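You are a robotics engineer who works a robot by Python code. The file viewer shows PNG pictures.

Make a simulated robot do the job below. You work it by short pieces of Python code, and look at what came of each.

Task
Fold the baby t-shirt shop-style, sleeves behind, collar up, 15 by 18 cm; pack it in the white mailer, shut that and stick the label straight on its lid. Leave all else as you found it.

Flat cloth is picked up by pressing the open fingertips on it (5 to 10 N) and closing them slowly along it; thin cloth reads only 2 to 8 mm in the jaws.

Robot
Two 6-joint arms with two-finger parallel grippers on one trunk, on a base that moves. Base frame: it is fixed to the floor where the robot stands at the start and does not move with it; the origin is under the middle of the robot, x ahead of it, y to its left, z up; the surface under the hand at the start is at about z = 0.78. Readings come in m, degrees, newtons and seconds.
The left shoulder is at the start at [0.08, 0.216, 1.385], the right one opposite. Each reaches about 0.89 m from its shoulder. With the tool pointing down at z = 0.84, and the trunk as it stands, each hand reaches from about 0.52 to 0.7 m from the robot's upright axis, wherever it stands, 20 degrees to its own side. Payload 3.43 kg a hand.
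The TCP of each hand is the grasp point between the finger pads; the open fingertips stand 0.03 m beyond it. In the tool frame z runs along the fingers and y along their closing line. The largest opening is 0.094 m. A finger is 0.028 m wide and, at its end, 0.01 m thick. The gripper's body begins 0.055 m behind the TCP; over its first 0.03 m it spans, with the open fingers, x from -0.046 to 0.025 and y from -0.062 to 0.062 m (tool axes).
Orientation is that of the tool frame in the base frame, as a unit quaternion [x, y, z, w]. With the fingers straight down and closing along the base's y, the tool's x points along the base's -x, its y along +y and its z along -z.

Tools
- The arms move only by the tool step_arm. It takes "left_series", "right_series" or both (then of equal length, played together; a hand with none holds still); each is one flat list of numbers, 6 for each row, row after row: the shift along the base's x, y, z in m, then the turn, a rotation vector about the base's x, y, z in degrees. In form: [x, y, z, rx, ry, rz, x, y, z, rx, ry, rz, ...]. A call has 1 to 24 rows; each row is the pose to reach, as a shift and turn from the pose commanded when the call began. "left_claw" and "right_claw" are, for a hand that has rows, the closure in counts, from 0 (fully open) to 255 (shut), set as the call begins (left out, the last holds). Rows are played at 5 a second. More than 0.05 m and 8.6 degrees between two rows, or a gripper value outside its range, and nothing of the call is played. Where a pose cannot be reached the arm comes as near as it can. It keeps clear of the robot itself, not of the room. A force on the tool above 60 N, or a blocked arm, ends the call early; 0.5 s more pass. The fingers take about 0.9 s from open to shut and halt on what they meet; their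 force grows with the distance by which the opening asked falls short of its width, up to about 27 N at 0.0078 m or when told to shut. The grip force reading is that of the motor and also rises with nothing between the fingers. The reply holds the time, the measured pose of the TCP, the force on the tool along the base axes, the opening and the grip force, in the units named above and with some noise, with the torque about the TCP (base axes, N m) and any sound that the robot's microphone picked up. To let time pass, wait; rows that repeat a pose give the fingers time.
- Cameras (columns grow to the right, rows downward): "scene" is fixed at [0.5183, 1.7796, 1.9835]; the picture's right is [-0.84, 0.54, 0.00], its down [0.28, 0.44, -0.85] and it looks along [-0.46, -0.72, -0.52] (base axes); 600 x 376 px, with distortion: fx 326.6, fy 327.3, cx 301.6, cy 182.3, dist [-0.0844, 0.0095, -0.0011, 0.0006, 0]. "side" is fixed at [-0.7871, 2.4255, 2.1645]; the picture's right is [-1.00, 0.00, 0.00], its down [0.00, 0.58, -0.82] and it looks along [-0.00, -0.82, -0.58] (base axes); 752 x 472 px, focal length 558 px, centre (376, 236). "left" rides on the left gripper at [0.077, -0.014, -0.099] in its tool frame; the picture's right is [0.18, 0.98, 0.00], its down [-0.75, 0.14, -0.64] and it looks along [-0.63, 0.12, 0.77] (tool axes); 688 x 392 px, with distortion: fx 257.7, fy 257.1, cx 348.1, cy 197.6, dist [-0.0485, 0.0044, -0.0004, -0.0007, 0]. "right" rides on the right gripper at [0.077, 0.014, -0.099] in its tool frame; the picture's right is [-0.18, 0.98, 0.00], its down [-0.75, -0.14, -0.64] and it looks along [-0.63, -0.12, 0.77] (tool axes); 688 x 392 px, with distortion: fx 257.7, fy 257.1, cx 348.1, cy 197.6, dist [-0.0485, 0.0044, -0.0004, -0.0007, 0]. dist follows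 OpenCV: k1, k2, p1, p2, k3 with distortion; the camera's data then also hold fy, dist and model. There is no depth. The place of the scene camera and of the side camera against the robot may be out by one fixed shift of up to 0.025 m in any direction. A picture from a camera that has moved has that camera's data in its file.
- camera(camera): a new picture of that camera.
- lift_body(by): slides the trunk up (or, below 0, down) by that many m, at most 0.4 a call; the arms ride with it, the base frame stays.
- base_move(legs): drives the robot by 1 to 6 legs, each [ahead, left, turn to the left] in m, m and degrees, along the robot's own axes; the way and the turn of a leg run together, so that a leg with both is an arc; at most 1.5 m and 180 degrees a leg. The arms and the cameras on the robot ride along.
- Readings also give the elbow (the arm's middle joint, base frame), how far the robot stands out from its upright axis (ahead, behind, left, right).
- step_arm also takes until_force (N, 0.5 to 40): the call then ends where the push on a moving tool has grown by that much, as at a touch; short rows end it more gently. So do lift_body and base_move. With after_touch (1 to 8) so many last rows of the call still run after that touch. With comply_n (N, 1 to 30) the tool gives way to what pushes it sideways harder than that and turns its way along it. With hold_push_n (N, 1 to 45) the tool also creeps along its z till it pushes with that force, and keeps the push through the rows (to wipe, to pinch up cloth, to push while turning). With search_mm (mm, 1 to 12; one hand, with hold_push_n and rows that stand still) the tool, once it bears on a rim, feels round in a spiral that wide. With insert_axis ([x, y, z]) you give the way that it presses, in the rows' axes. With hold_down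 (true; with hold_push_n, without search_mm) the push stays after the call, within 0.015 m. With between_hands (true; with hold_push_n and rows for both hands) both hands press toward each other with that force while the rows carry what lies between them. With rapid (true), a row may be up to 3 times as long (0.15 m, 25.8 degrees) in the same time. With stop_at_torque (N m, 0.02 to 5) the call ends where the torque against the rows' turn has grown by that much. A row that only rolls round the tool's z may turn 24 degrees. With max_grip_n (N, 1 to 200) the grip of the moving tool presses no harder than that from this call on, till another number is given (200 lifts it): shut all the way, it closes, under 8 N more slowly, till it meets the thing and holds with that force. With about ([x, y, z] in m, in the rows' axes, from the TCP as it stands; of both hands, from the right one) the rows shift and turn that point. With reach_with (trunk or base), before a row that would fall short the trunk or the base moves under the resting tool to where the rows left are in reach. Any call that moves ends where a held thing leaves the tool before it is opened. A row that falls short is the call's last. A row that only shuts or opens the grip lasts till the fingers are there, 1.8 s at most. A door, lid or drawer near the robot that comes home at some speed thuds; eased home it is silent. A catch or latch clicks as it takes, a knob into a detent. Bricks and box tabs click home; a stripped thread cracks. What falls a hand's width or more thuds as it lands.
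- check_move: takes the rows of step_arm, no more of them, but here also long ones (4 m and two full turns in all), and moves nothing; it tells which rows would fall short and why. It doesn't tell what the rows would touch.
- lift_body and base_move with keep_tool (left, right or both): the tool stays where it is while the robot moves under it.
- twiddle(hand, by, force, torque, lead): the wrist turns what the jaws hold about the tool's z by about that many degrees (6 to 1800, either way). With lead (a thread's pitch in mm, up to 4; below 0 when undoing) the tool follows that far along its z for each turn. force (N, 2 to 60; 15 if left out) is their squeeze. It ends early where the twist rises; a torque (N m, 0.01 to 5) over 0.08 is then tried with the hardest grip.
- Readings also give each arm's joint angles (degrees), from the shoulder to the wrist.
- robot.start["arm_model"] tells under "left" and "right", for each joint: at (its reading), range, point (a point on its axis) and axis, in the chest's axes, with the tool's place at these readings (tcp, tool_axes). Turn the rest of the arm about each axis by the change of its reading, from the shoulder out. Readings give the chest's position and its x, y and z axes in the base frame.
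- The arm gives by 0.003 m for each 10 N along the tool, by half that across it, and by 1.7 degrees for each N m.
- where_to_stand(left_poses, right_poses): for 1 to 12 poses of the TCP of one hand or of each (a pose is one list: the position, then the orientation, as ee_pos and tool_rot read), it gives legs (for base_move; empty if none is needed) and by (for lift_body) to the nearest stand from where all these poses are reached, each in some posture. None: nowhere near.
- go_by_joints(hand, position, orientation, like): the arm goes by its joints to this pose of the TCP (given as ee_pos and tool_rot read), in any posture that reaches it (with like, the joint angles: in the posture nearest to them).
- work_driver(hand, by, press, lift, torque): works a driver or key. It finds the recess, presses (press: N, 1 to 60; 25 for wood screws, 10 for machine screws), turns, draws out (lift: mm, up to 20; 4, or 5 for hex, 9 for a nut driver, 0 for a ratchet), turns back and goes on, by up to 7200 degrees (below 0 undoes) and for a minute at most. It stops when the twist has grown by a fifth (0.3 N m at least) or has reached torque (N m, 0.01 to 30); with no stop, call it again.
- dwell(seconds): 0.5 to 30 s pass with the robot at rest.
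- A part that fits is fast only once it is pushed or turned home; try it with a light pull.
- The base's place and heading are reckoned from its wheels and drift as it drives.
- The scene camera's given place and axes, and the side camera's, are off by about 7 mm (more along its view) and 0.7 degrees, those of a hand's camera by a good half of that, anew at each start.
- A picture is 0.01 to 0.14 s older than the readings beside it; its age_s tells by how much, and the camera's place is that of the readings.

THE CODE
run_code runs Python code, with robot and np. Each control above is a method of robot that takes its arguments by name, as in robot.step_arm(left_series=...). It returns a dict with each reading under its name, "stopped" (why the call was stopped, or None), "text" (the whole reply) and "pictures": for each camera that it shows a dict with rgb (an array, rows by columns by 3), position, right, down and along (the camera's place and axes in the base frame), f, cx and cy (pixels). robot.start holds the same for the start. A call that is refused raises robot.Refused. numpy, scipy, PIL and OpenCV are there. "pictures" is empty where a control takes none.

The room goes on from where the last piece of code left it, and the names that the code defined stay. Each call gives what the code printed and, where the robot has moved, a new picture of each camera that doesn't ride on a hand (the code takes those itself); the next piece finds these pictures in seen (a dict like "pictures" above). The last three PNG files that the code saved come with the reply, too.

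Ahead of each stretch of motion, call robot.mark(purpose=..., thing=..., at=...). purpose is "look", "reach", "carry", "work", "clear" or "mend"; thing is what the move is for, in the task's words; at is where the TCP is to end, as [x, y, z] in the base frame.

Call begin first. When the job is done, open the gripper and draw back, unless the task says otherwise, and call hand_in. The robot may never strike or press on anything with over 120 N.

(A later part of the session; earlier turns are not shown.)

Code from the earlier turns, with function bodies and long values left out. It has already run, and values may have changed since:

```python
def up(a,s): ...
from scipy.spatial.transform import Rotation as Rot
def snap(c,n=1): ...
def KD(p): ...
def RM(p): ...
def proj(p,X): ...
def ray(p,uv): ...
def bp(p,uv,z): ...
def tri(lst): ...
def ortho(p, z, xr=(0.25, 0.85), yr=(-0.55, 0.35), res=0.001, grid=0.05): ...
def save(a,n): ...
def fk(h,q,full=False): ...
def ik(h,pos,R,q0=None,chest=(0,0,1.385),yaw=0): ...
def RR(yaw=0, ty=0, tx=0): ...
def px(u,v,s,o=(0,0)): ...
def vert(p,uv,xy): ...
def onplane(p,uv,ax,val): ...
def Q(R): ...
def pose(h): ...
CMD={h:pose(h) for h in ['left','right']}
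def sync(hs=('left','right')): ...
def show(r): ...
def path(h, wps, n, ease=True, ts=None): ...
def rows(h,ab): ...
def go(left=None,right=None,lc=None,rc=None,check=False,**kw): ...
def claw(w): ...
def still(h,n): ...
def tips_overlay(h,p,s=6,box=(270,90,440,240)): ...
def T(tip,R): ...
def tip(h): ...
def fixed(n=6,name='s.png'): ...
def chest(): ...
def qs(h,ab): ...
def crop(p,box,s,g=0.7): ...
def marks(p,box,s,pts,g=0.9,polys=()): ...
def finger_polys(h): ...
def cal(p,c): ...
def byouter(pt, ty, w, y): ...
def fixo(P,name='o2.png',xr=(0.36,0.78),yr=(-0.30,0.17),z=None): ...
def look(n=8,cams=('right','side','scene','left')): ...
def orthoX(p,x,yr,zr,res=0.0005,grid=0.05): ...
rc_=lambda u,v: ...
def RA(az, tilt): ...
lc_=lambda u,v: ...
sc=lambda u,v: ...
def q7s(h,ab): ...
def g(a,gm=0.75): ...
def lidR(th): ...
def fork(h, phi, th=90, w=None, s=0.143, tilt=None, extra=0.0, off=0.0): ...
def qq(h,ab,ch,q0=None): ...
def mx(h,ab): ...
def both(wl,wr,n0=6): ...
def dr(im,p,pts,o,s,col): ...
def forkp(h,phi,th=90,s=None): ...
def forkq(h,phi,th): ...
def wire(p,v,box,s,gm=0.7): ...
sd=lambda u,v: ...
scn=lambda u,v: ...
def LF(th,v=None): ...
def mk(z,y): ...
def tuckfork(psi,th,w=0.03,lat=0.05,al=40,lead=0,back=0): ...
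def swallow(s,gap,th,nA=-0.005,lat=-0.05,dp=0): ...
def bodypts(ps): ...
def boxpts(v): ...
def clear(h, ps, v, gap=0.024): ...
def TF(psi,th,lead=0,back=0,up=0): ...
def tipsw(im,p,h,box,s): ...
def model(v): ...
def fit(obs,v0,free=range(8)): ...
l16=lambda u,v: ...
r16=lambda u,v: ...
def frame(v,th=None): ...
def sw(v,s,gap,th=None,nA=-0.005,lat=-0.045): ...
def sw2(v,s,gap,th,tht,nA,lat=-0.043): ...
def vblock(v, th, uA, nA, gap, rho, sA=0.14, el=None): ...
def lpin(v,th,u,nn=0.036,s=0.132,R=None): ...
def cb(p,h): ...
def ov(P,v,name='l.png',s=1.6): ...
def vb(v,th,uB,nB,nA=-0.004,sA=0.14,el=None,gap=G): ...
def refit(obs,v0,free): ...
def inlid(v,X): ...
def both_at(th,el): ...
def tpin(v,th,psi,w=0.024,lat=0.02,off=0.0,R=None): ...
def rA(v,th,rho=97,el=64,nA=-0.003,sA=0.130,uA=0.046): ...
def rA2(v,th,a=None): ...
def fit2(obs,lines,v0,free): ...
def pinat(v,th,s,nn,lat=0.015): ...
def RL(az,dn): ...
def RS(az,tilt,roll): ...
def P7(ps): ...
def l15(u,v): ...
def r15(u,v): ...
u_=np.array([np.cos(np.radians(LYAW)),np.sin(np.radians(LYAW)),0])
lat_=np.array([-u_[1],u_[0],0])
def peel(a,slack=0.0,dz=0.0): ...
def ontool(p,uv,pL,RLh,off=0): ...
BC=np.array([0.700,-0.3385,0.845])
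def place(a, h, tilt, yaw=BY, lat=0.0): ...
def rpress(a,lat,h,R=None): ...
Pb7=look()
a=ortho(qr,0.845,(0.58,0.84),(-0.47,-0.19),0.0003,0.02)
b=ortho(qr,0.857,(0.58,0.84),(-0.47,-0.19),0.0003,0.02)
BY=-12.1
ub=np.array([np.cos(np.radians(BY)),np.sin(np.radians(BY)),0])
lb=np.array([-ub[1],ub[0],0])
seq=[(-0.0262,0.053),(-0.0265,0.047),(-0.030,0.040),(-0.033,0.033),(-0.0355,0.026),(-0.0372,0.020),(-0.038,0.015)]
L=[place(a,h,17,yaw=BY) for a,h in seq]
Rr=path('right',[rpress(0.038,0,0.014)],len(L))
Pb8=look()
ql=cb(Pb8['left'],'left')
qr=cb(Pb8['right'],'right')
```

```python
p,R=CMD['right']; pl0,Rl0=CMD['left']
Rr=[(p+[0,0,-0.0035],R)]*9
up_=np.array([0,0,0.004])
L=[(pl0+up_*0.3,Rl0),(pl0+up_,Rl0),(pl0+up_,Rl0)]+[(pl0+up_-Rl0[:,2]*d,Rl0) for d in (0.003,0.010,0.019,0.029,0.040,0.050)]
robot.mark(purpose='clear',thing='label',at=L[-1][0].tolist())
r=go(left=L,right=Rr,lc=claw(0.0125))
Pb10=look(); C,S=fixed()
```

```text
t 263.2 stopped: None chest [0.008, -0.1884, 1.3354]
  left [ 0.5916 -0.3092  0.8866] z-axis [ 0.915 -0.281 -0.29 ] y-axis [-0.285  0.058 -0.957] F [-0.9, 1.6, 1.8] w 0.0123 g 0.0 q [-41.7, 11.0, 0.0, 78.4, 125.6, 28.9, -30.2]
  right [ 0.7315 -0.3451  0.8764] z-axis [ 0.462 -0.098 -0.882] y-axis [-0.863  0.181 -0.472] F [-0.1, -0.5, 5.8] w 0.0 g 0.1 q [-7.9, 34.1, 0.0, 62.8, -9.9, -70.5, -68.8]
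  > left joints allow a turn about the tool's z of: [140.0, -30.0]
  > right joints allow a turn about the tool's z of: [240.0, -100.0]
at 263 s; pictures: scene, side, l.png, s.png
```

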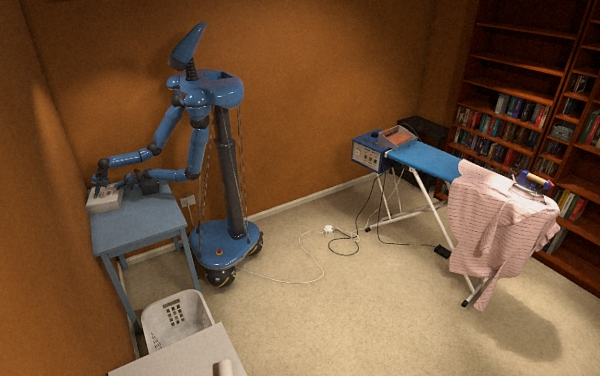

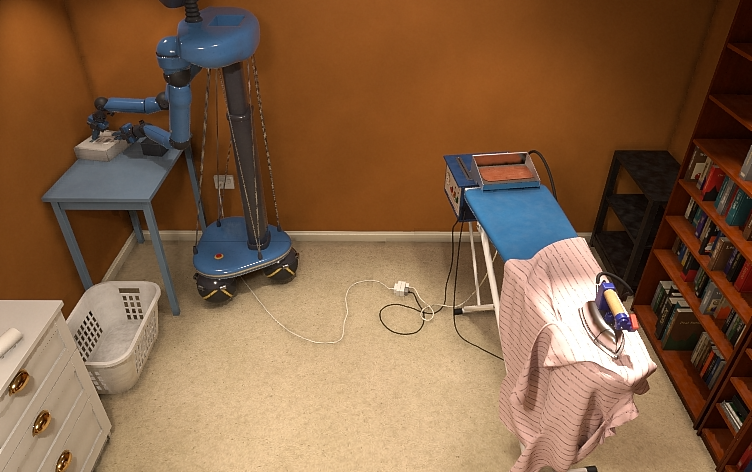

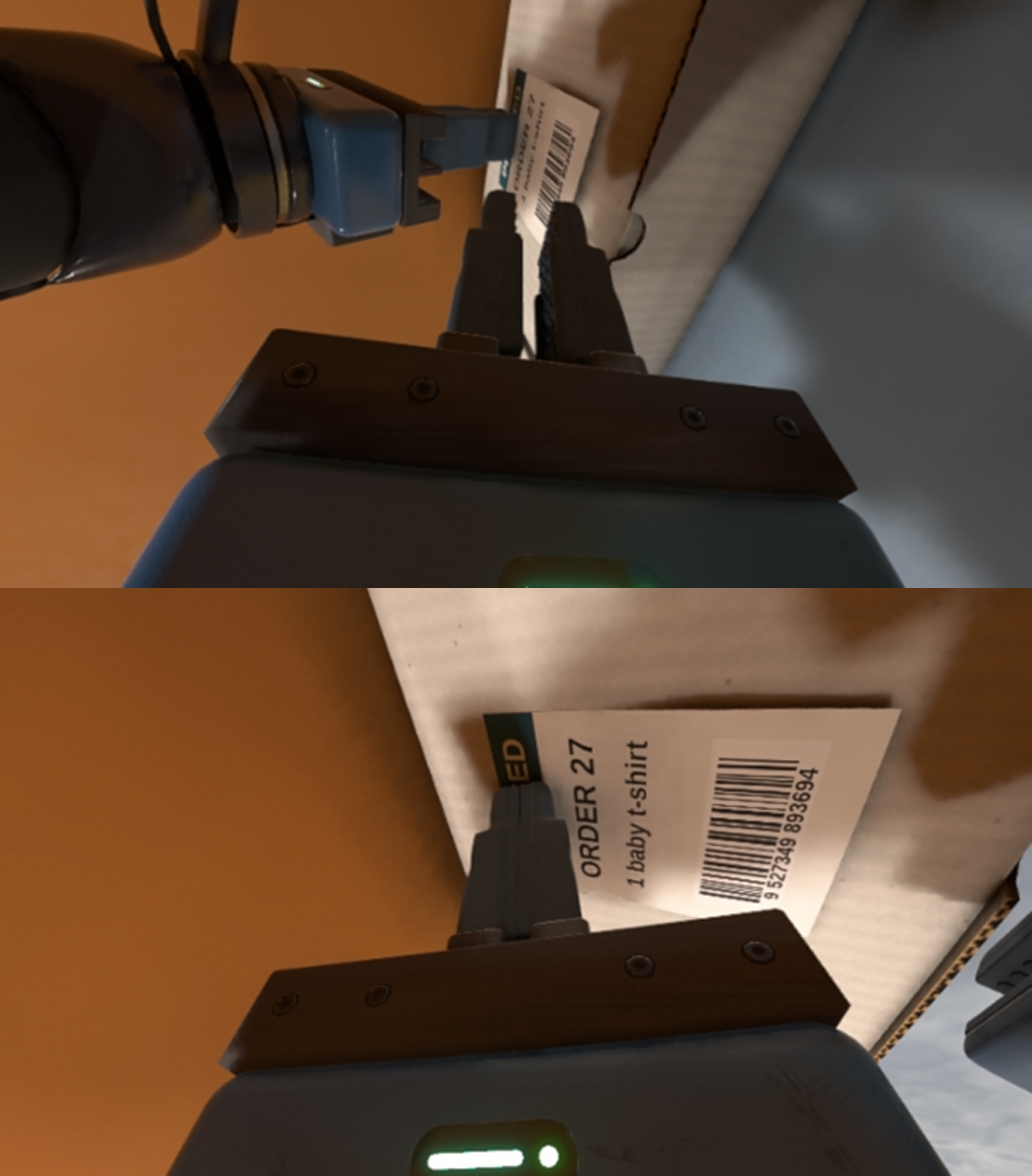

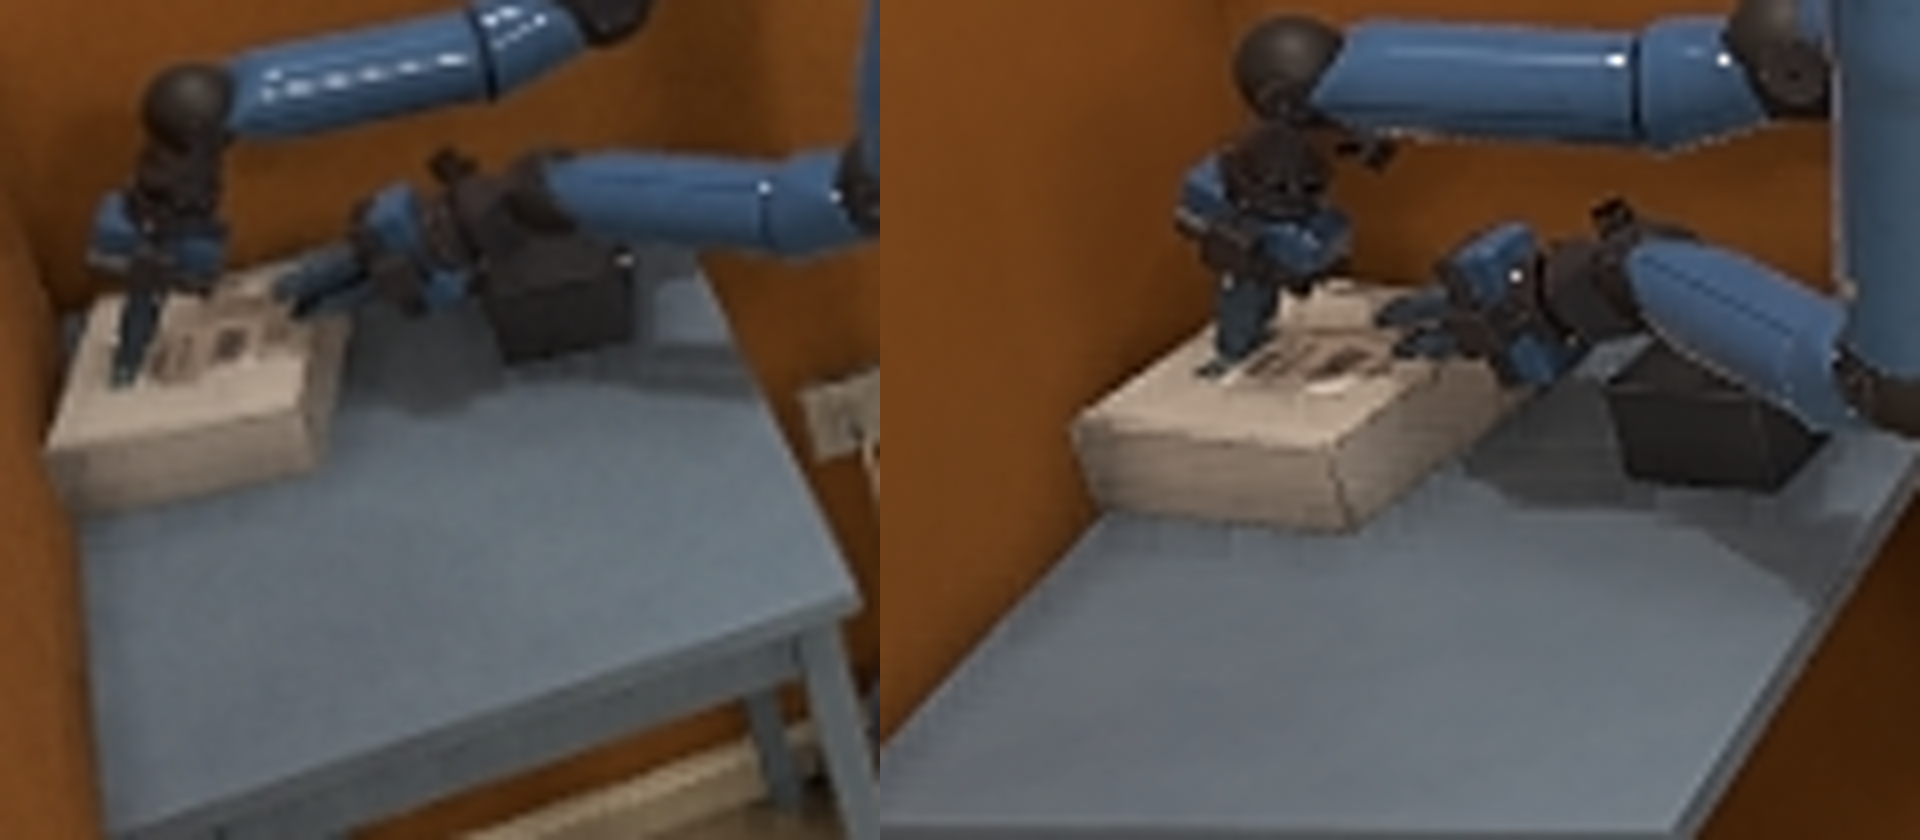

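```python
qr=cb(Pb10['right'],'right'); save(ortho(qr,0.845,(0.58,0.84),(-0.47,-0.19),0.0003,0.02),'a.png')
def lpress(a,lat,h,R): return T(BC+ub*a+lb*lat+np.array([0,0,h])-R[:,1]*0.015,R)
def hb(ps,gap):
    p,R=ps; B=[((-.014,-gap/2-.015,-.055),(.014,gap/2+.015,.03)),((-.046,-.047,-.16),(.028,.047,-.055)),((-.04,-.04,-.25),(.04,.04,-.16)),((.06,-.036,-.14),(.112,.036,-.082))]
    o=[]
    for lo,hi in B:
        g_=np.stack(np.meshgrid(*[np.linspace(l,h,max(2,int((h-l)/0.007))) for l,h in zip(lo,hi)],indexing='ij'),-1).reshape(-1,3); o.append(p+g_@R.T)
    return np.vstack(o)
from scipy.spatial import cKDTree
for az,dn in ((-17,17),(-22,17),(-26,15),(-30,12),(-24,20)):
    Rh=RL(az,dn); ps=lpress(-0.068,0.088,0,Rh); tr=cKDTree(hb(ps,0.012))
    ds=[round(1000*tr.query(hb(rpress(-0.053,l,0),0))[0].min()) for l in (0.025,0,-0.025)]
    X=hb(ps,0.012); blk=np.linalg.norm(np.maximum(np.maximum(np.array([0.35,-0.40,0.7])-X,X-np.array([0.474,-0.27,0.856])),0),axis=1).min()
    print(az,dn,qq('left',path('left',[ps],4)+[(ps[0]+[-0.045,-0.055,0],Rh)],chest()),ds,round(blk,3))
```

```text
-17 17 [(79, 127, 27, -32, 0.0), (79, 130, 23, -36, 0.0), (78, 135, 20, -42, 0.0), (77, 138, 18, -46, 0.0), (79, 123, 26, -29, 0.0)] [4, 20, 24] 0.013
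-22 17 [(79, 128, 26, -34, 0.0), (79, 136, 21, -43, 0.0), (79, 149, 16, -57, 0.0), (78, 160, 14, -70, 0.0), (80, 134, 20, -42, 0.0)] [1, 26, 30] 0.011
-26 15 [(79, 129, 24, -35, 0.0), (79, 139, 18, -47, 0.0), (78, 161, 12, -70, 0.0), (76, 163, 9, -74, 8.9), (80, 141, 14, -50, 0.0)] [7, 31, 39] 0.006
-30 12 [(79, 129, 23, -35, 0.0), (78, 142, 14, -50, 0.0), (76, 163, 7, -73, 6.7), (74, 163, 2, -74, 18.7), (78, 156, 6, -65, 0.0)] [14, 38, 50] 0.005
-24 20 [(79, 131, 26, -37, 0.0), (80, 144, 22, -51, 0.0), (80, 161, 19, -70, 0.0), (79, 163, 18, -73, 7.7), (82, 149, 22, -57, 0.0)] [3, 21, 26] 0.018
at 263 s; pictures: a.png
```

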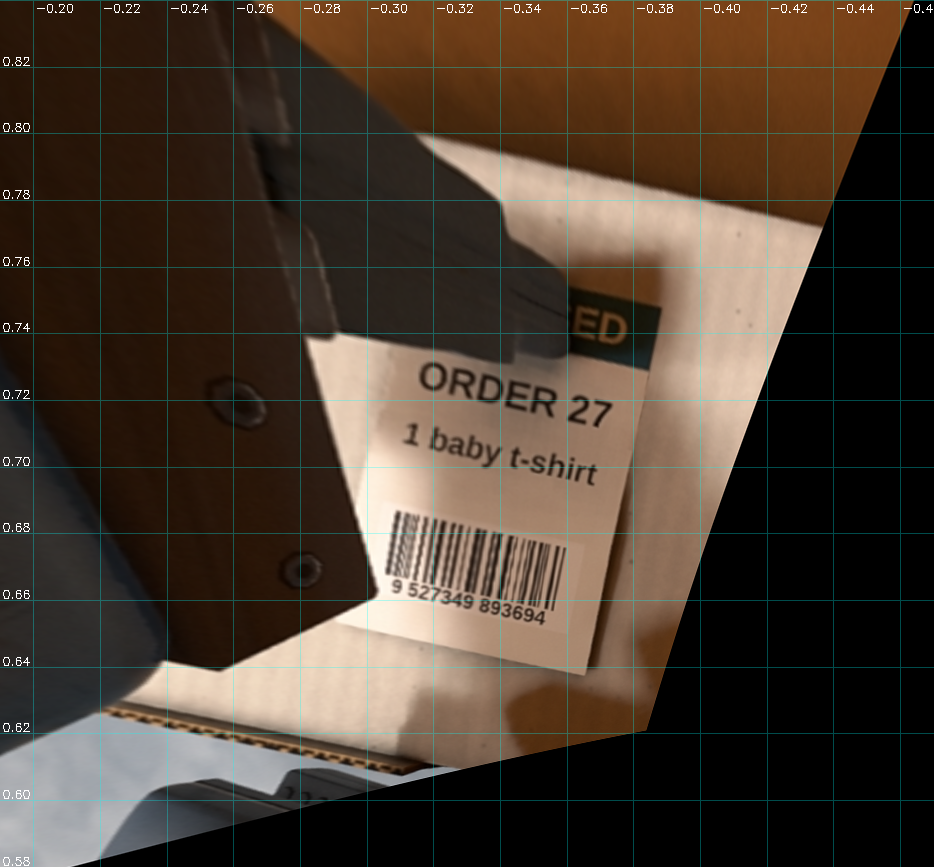

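```python
def rwipe(a,lat,h):
    t=np.interp(a,[-0.055,0.038,0.06],[14,28,28]); return rpress(a,lat,h,RS(BY,t,-90))
for az,dn in ((-17,17),(-19,15)):
    Rh=RL(az,dn); ps=lpress(-0.074,0.102,0,Rh); tr=cKDTree(hb(ps,0.012))
    ds=[round(1000*tr.query(hb(rwipe(-0.054,l,0),0))[0].min()) for l in (0.024,0,-0.024)]
    X=hb(ps,0.012); blk=np.linalg.norm(np.maximum(np.maximum(np.array([0.35,-0.40,0.7])-X,X-np.array([0.474,-0.27,0.856])),0),axis=1).min()
    print(az,dn,ps[0].round(3),qq('left',path('left',[ps],4),chest()),ds,round(blk,3))
print(qq('right',[rwipe(a,0,0) for a in (0.05,0,-0.054)],chest()))
Rh=RL(-17,17); L=path('left',[lpress(-0.088,0.06,0.018,Rh),lpress(-0.074,0.102,0.007,Rh)],5); go(left=L+[lpress(-0.074,0.102,-0.004,Rh)],check=True)
```

```text
-17 17 [ 0.626 -0.216  0.868] [(79, 127, 27, -33, 0.0), (80, 132, 23, -38, 0.0), (80, 138, 20, -45, 0.0), (80, 143, 17, -51, 0.0)] [26, 41, 58] 0.012
-19 15 [ 0.625 -0.215  0.867] [(79, 127, 26, -32, 0.0), (79, 131, 21, -37, 0.0), (79, 137, 16, -45, 0.0), (79, 144, 13, -53, 0.0)] [31, 46, 64] 0.006
[(57, -9, -68, -68, 0.0), (68, -7, -79, -69, 0.0), (76, -5, -91, -68, 0.0)]
every row is in reach
at 263 s; pictures: scene, side
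```

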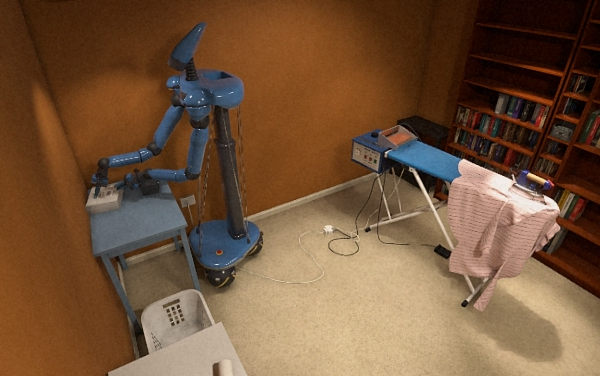

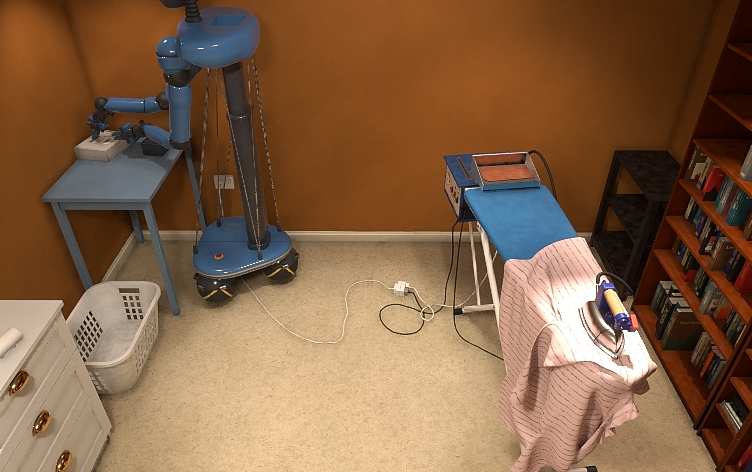

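```python
L2=L+[lpress(-0.074,0.102,h,Rh) for h in (0.002,-0.002,-0.004)]
robot.mark(purpose='reach',thing='white mailer',at=L2[-1][0].tolist())
r=go(left=L2)
Pb11=look(); C,S=fixed()
```

```text
t 265.1 stopped: None chest [0.007, -0.1881, 1.3355]
  left [ 0.6284 -0.2156  0.8688] z-axis [ 0.916 -0.286 -0.282] y-axis [-0.272  0.076 -0.959] F [-1.7, 0.8, 11.1] w 0.0109 g 0.1 q [-27.9, 7.6, 0.0, 79.1, 143.3, 16.6, -51.1]
  right [ 0.7314 -0.345   0.8765] z-axis [ 0.462 -0.098 -0.882] y-axis [-0.863  0.181 -0.472] F [1.4, -0.7, 4.5] w 0.0 g 0.1 q [-7.9, 34.1, 0.0, 62.6, -9.9, -70.2, -68.8]
  > left joints allow a turn about the tool's z of: [120.0, -220.0]
at 265 s; pictures: scene, side, l.png, s.png
```

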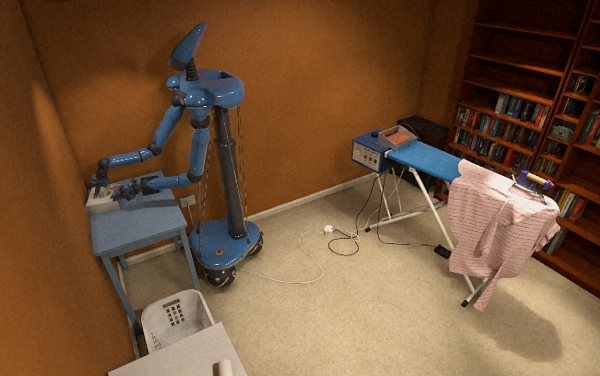

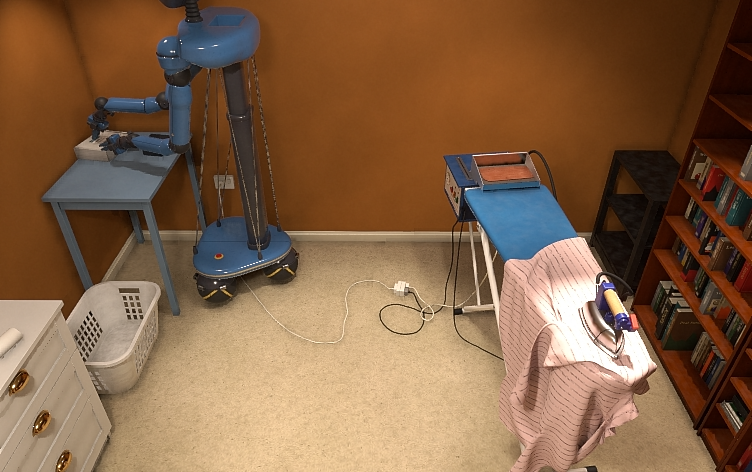

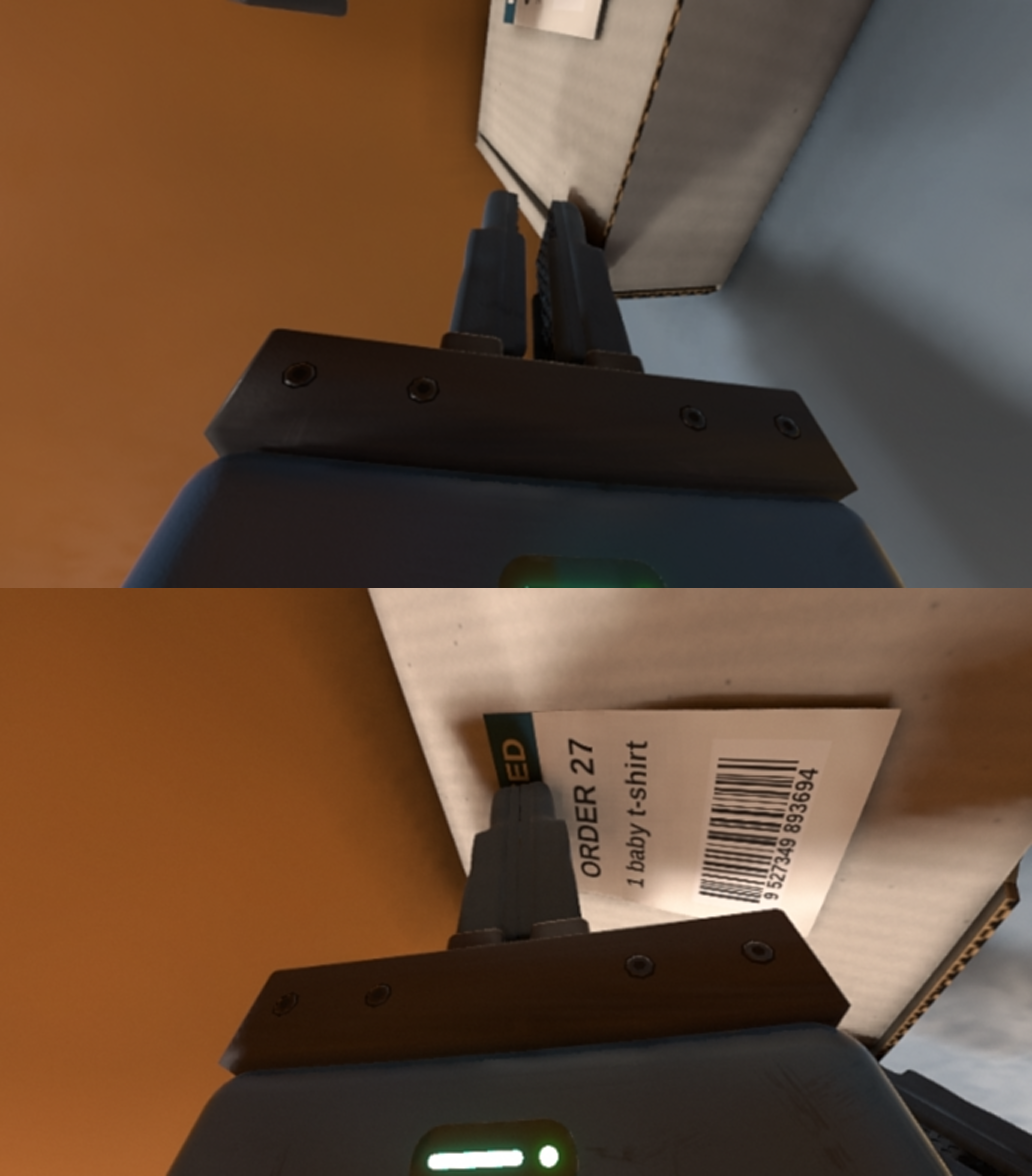

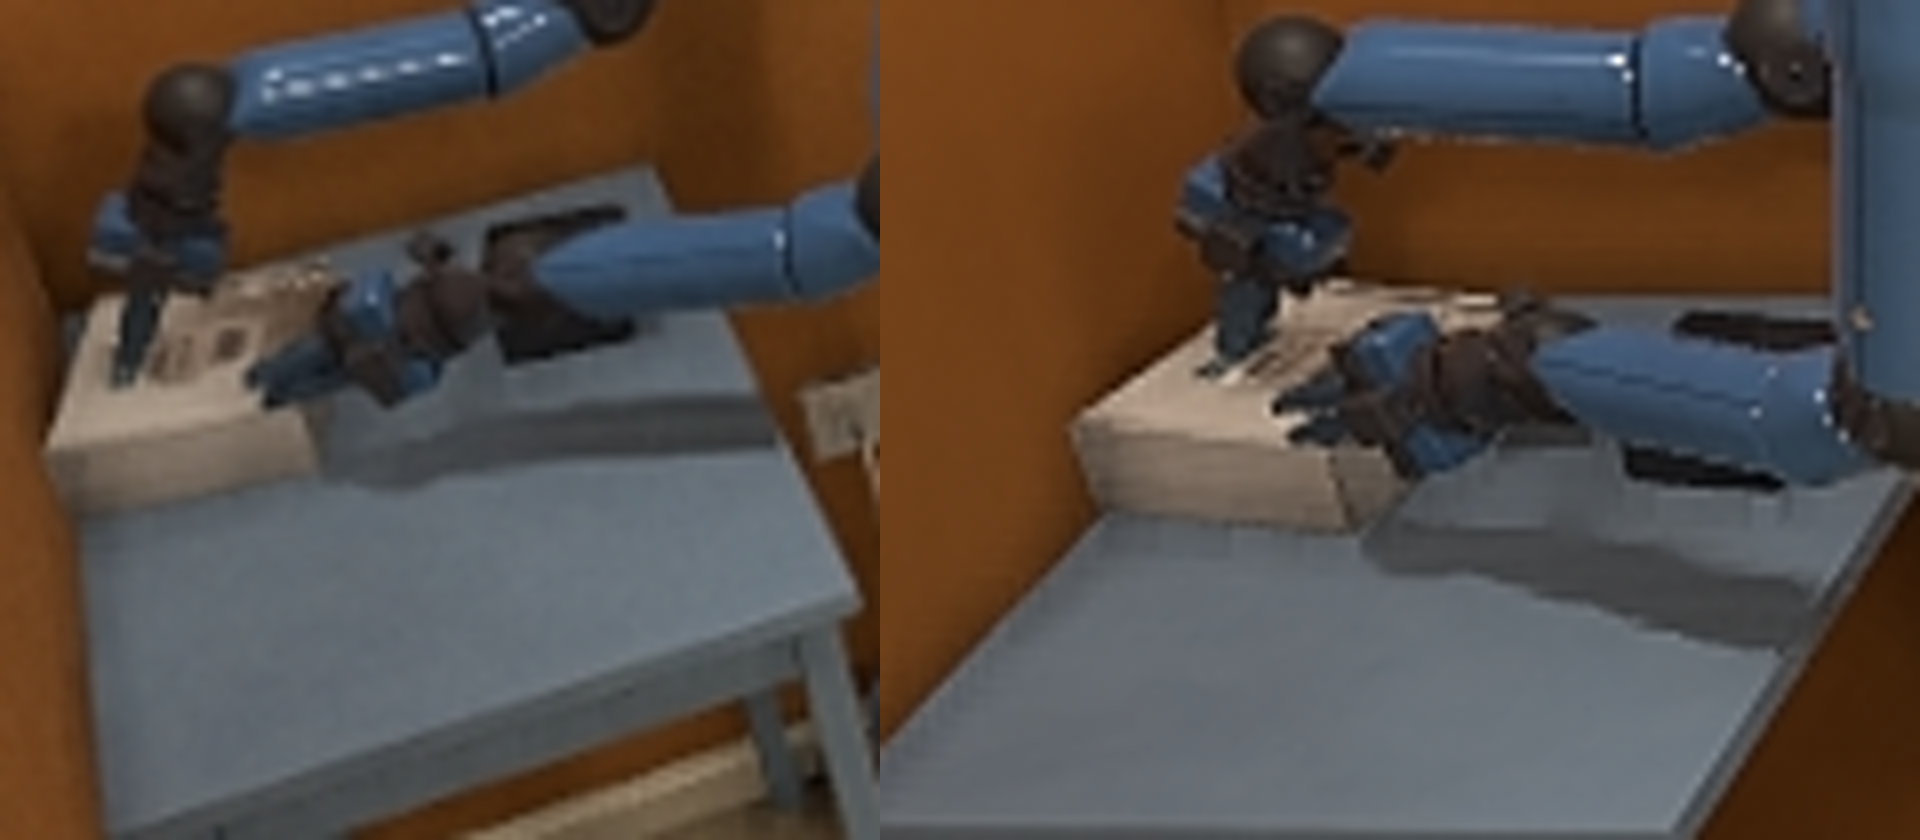

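```python
def hh(a): return np.interp(a,[-0.055,0.04],[-0.0045,-0.0028])
A=[0.034,0.026,0.016,0.006,-0.004,-0.014,-0.024,-0.034,-0.043,-0.050]
robot.mark(purpose='work',thing='label',at=rwipe(-0.050,0,hh(-0.05))[0].tolist())
r=go(right=[rwipe(a,0,hh(a)) for a in A])
Pb12=look(); C,S=fixed()
qr=cb(Pb12['right'],'right'); save(ortho(qr,0.845,(0.58,0.84),(-0.47,-0.19),0.0003,0.02),'a.png')
```

```text
t 267.5 stopped: None chest [0.0072, -0.1882, 1.3354]
  left [ 0.6285 -0.2156  0.8685] z-axis [ 0.916 -0.285 -0.283] y-axis [-0.271  0.08  -0.959] F [-3.4, 2.3, 12.1] w 0.0109 g 0.1 q [-27.9, 7.6, 0.0, 79.1, 143.0, 16.6, -50.9]
  right [ 0.6527 -0.3292  0.8752] z-axis [ 0.263 -0.061 -0.963] y-axis [-0.941  0.203 -0.27 ] F [6.6, -3.8, 6.0] w 0.0 g 0.0 q [-9.3, 27.5, 0.0, 76.4, -5.9, -89.6, -68.9]
  > right joints allow a turn about the tool's z of: [240.0, -100.0]
at 268 s; pictures: scene, side, l.png, s.png, a.png
```

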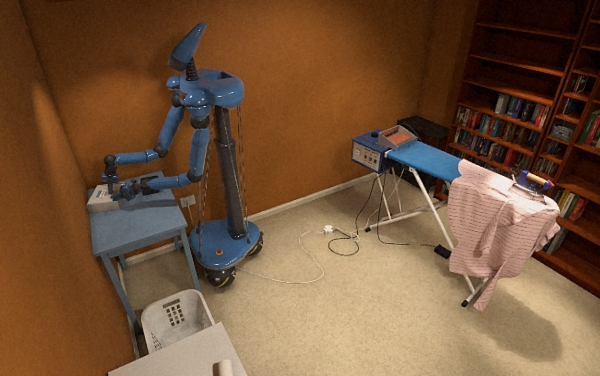

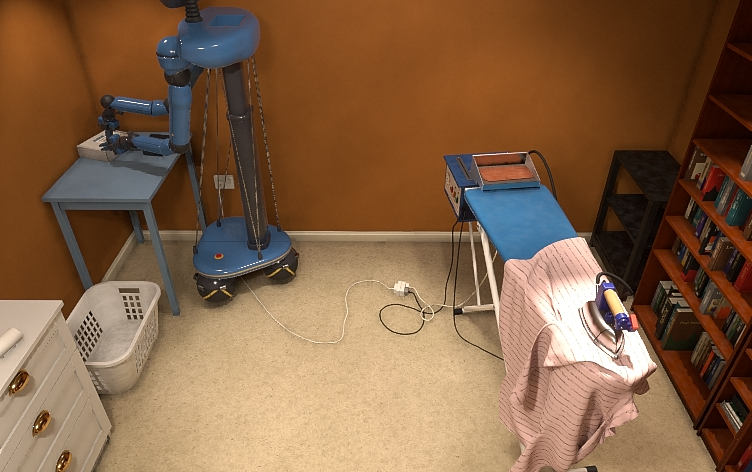

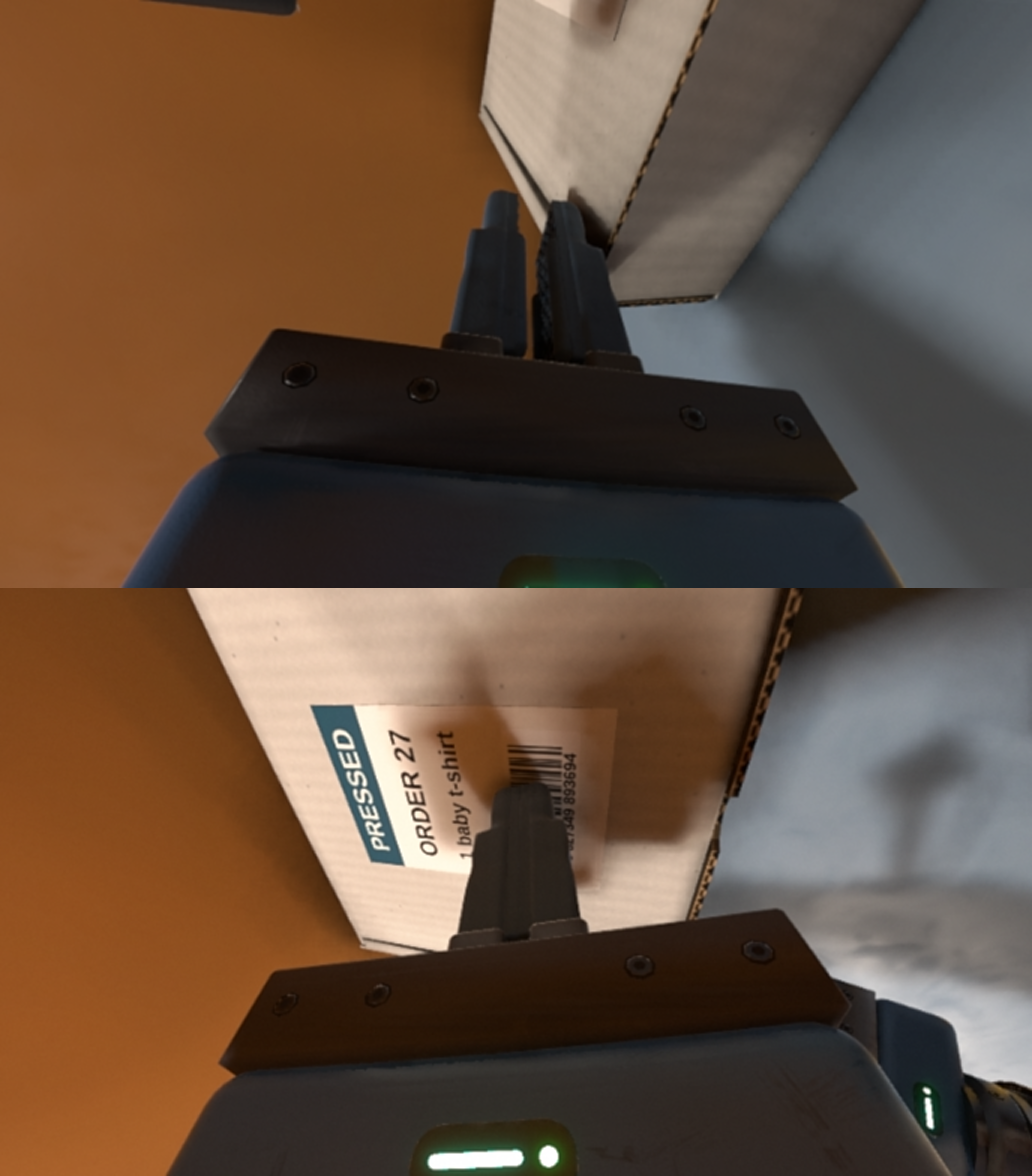

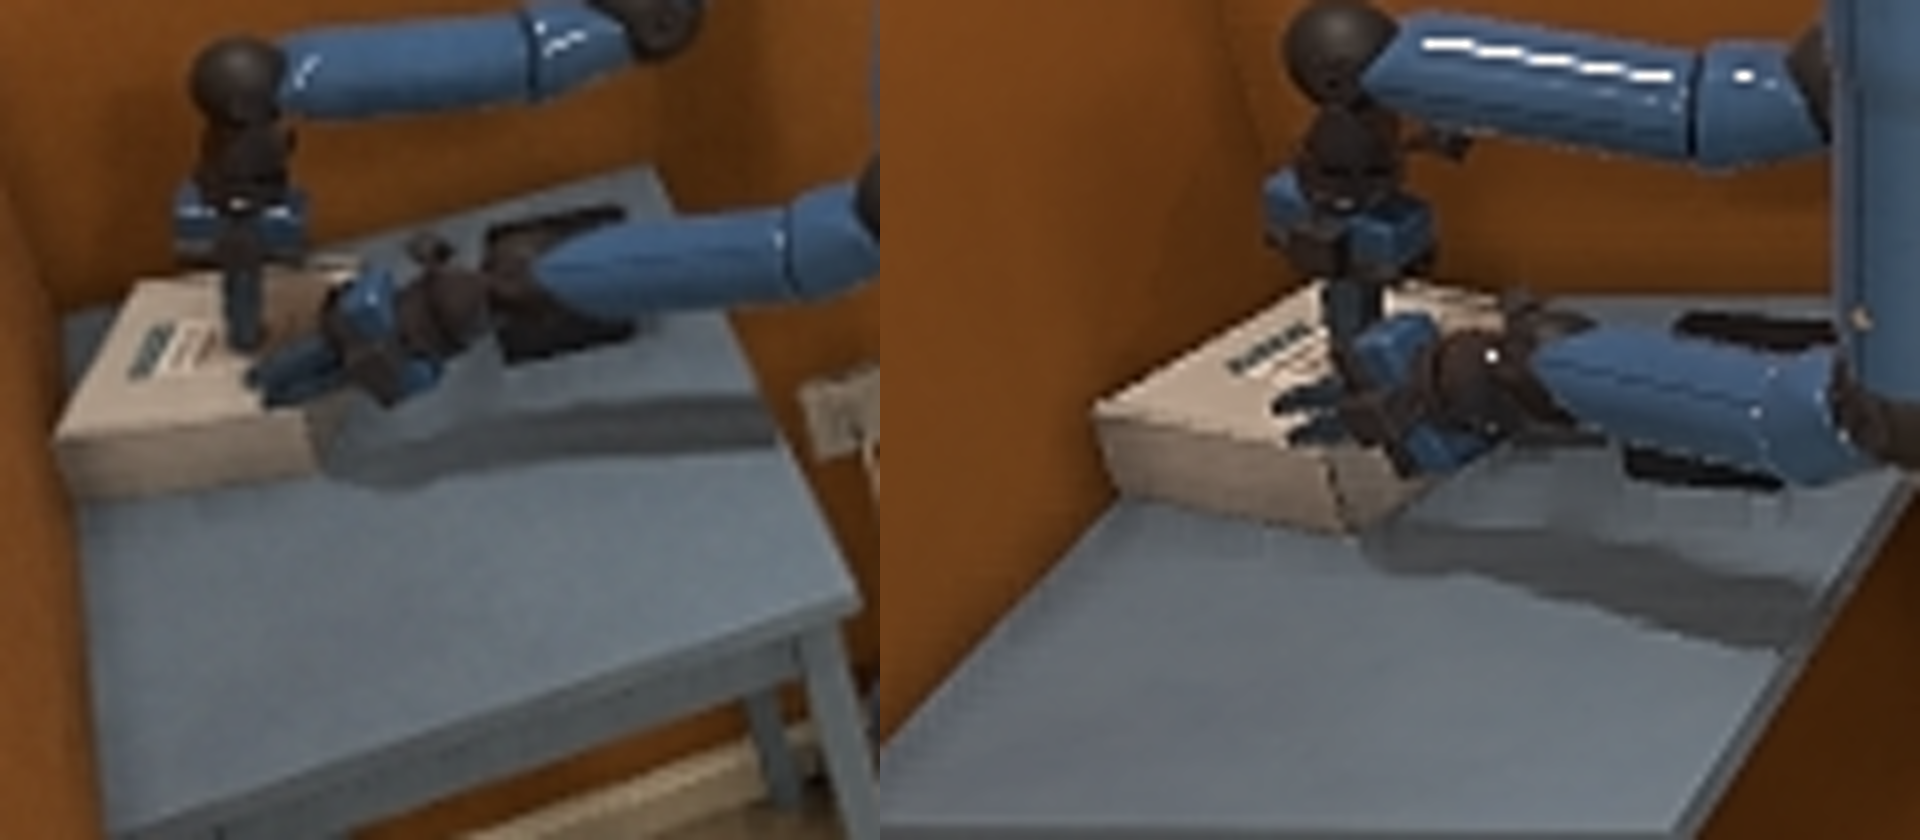

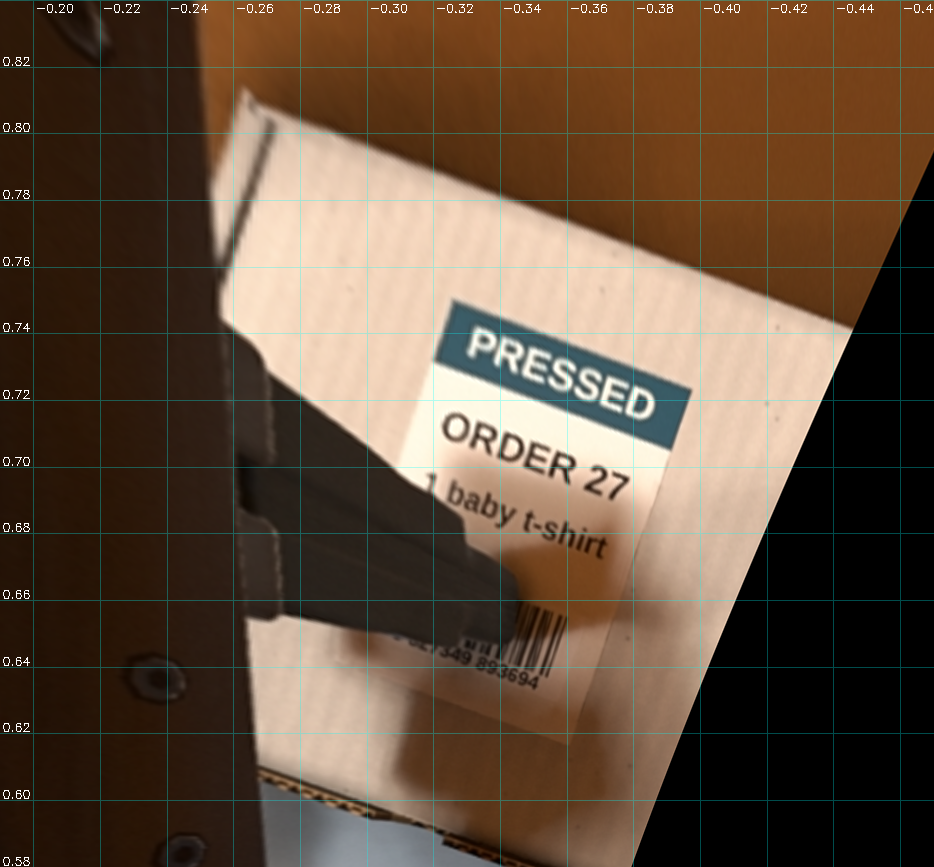

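```python
def bf(c,yaw):
    u=np.array([np.cos(np.radians(yaw)),np.sin(np.radians(yaw)),0]); return np.array([c[0],c[1],0.845]),u,np.array([-u[1],u[0],0])
c0,y0=(0.683,-0.343),-20.5; c1,y1=(0.657,-0.390),-0.5
pl0,Rl0=CMD['left']; pr0,Rr0=CMD['right']
kl=pl0+Rl0[:,2]*0.029+Rl0[:,1]*0.015; kr=pr0+Rr0[:,2]*0.03+Rr0[:,1]*0.009
C0,u0,l0=bf(c0,y0); al,ll_=(kl-C0)@u0,(kl-C0)@l0; ar,lr=(kr-C0)@u0,(kr-C0)@l0; print(kl,kr,al,ll_,ar,lr)
def drag(s,dn1,az1=-17):
    Cc,u,l=bf(np.array(c0)*(1-s)+np.array(c1)*s,y0+(y1-y0)*s)
    Rl=RL(-17+(az1+17)*s,17+(dn1-17)*min(1,1.3*s)); k=Cc+u*al+l*ll_; k[2]=kl[2]+0.0005*s
    Rr=Rot.from_euler('z',(y1-BY)*s,degrees=True).as_matrix()@Rr0; k2=Cc+u*ar+l*lr; k2[2]=kr[2]-0.0005*min(1,3*s)
    return (k-Rl[:,2]*0.029-Rl[:,1]*0.015,Rl),(k2-Rr[:,2]*0.03-Rr[:,1]*0.009,Rr)
Mb=np.c_[u_,lat_,[0,0,1]]; cb0=np.array([0.474,-0.2855,0.856])
def blkd(X):
    Y=(X-cb0)@Mb; return np.linalg.norm(np.maximum(np.maximum(np.array([-0.115,-0.117,-0.1])-Y,Y),0),axis=1).min()
for dn1,az1 in ((17,-17),(22,-17),(25,-17),(25,-12),(28,-12)):
    D=[drag(s,dn1,az1) for s in (0.33,0.66,1.0)]
    print(dn1,az1,qq('left',[d[0] for d in D],chest()),[round(1000*blkd(hb(d[0],0.012))) for d in D],[round(1000*cKDTree(hb(d[0],0.012)).query(hb(d[1],0))[0].min()) for d in D])
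print(qq('right',[d[1] for d in D],chest()))
```

```text
[ 0.6481 -0.223   0.8413] [ 0.6511 -0.328   0.8406] -0.07471364860589517 0.10020580317293323 -0.03511612264659438 0.0028643989049081026
17 -17 [(80, 133, 20, -41, 0.0), (82, 127, 23, -33, 0.0), (82, 122, 27, -27, 0.0)] [3, 0, 0] [49, 52, 51]
22 -17 [(82, 140, 22, -47, 0.0), (84, 139, 28, -45, 0.0), (84, 135, 32, -40, 0.0)] [8, 6, 1] [46, 49, 50]
25 -17 [(82, 144, 24, -51, 0.0), (85, 144, 31, -51, 0.0), (86, 141, 35, -46, 0.0)] [11, 11, 2] [45, 46, 49]
25 -12 [(82, 139, 25, -46, 0.0), (84, 138, 34, -43, 0.0), (84, 133, 40, -37, 0.0)] [12, 13, 2] [43, 43, 45]
28 -12 [(82, 142, 27, -49, 0.0), (85, 143, 37, -48, 0.0), (85, 139, 43, -42, 0.0)] [14, 18, 6] [42, 39, 41]
[(78, -3, -90, -75, 0.0), (82, -2, -91, -81, 0.0), (84, 0, -92, -87, 0.0)]
at 268 s; pictures: none, as the robot has not moved
```

```python
c1,y1=(0.684,-0.350),-0.5
ss=[0.06,0.18,0.34,0.52,0.70,0.86,0.96,1.0]
D=[drag(s,23,-15) for s in ss]
print(qq('left',[d[0] for d in D[1::2]],chest()),[round(1000*blkd(hb(d[0],0.012))) for d in D],[round(1000*cKDTree(hb(d[0],0.012)).query(hb(d[1],0))[0].min()) for d in D])
t=robot.check_move(left_series=rows('left',[d[0] for d in D]),right_series=rows('right',[d[1] for d in D]))['text']; print(t)
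if t.startswith('every') and min(blkd(hb(d[0],0.012)) for d in D)>0.008:
    robot.mark(purpose='mend',thing='white mailer',at=D[-1][1][0].tolist())
    r=go(left=[d[0] for d in D],right=[d[1] for d in D])
    Pb13=look(); C,S=fixed()
    qr=cb(Pb13['right'],'right'); save(ortho(qr,0.845,(0.56,0.82),(-0.49,-0.21),0.0003,0.02),'a.png')
```

```text
[(80, 143, 20, -51, 0.0), (83, 144, 25, -52, 0.0), (85, 144, 29, -50, 0.0), (85, 142, 30, -48, 0.0)] [9, 11, 12, 13, 14, 13, 13, 12] [43, 44, 45, 46, 47, 48, 49, 49]
every row is in reach
t 269.6 stopped: None chest [0.0074, -0.1873, 1.3353]
  left [ 0.5954 -0.2414  0.8708] z-axis [ 0.897 -0.233 -0.375] y-axis [-0.361  0.1   -0.927] F [5.6, 6.7, 10.5] w 0.0106 g 0.1 q [-34.7, 6.1, 0.0, 84.9, 141.2, 30.0, -47.8]
  right [ 0.6477 -0.3463  0.8749] z-axis [ 0.252 -0.001 -0.968] y-axis [-0.968  0.01  -0.252] F [-1.1, 0.1, 7.2] w 0.0 g 0.2 q [-6.0, 26.3, 0.0, 78.6, -1.6, -90.4, -83.3]
  > left joints allow a turn about the tool's z of: [120.0, -220.0]
  > right joints allow a turn about the tool's z of: [250.0, -80.0]
  (sync left )
at 270 s; pictures: scene, side, l.png, s.png, a.png
```

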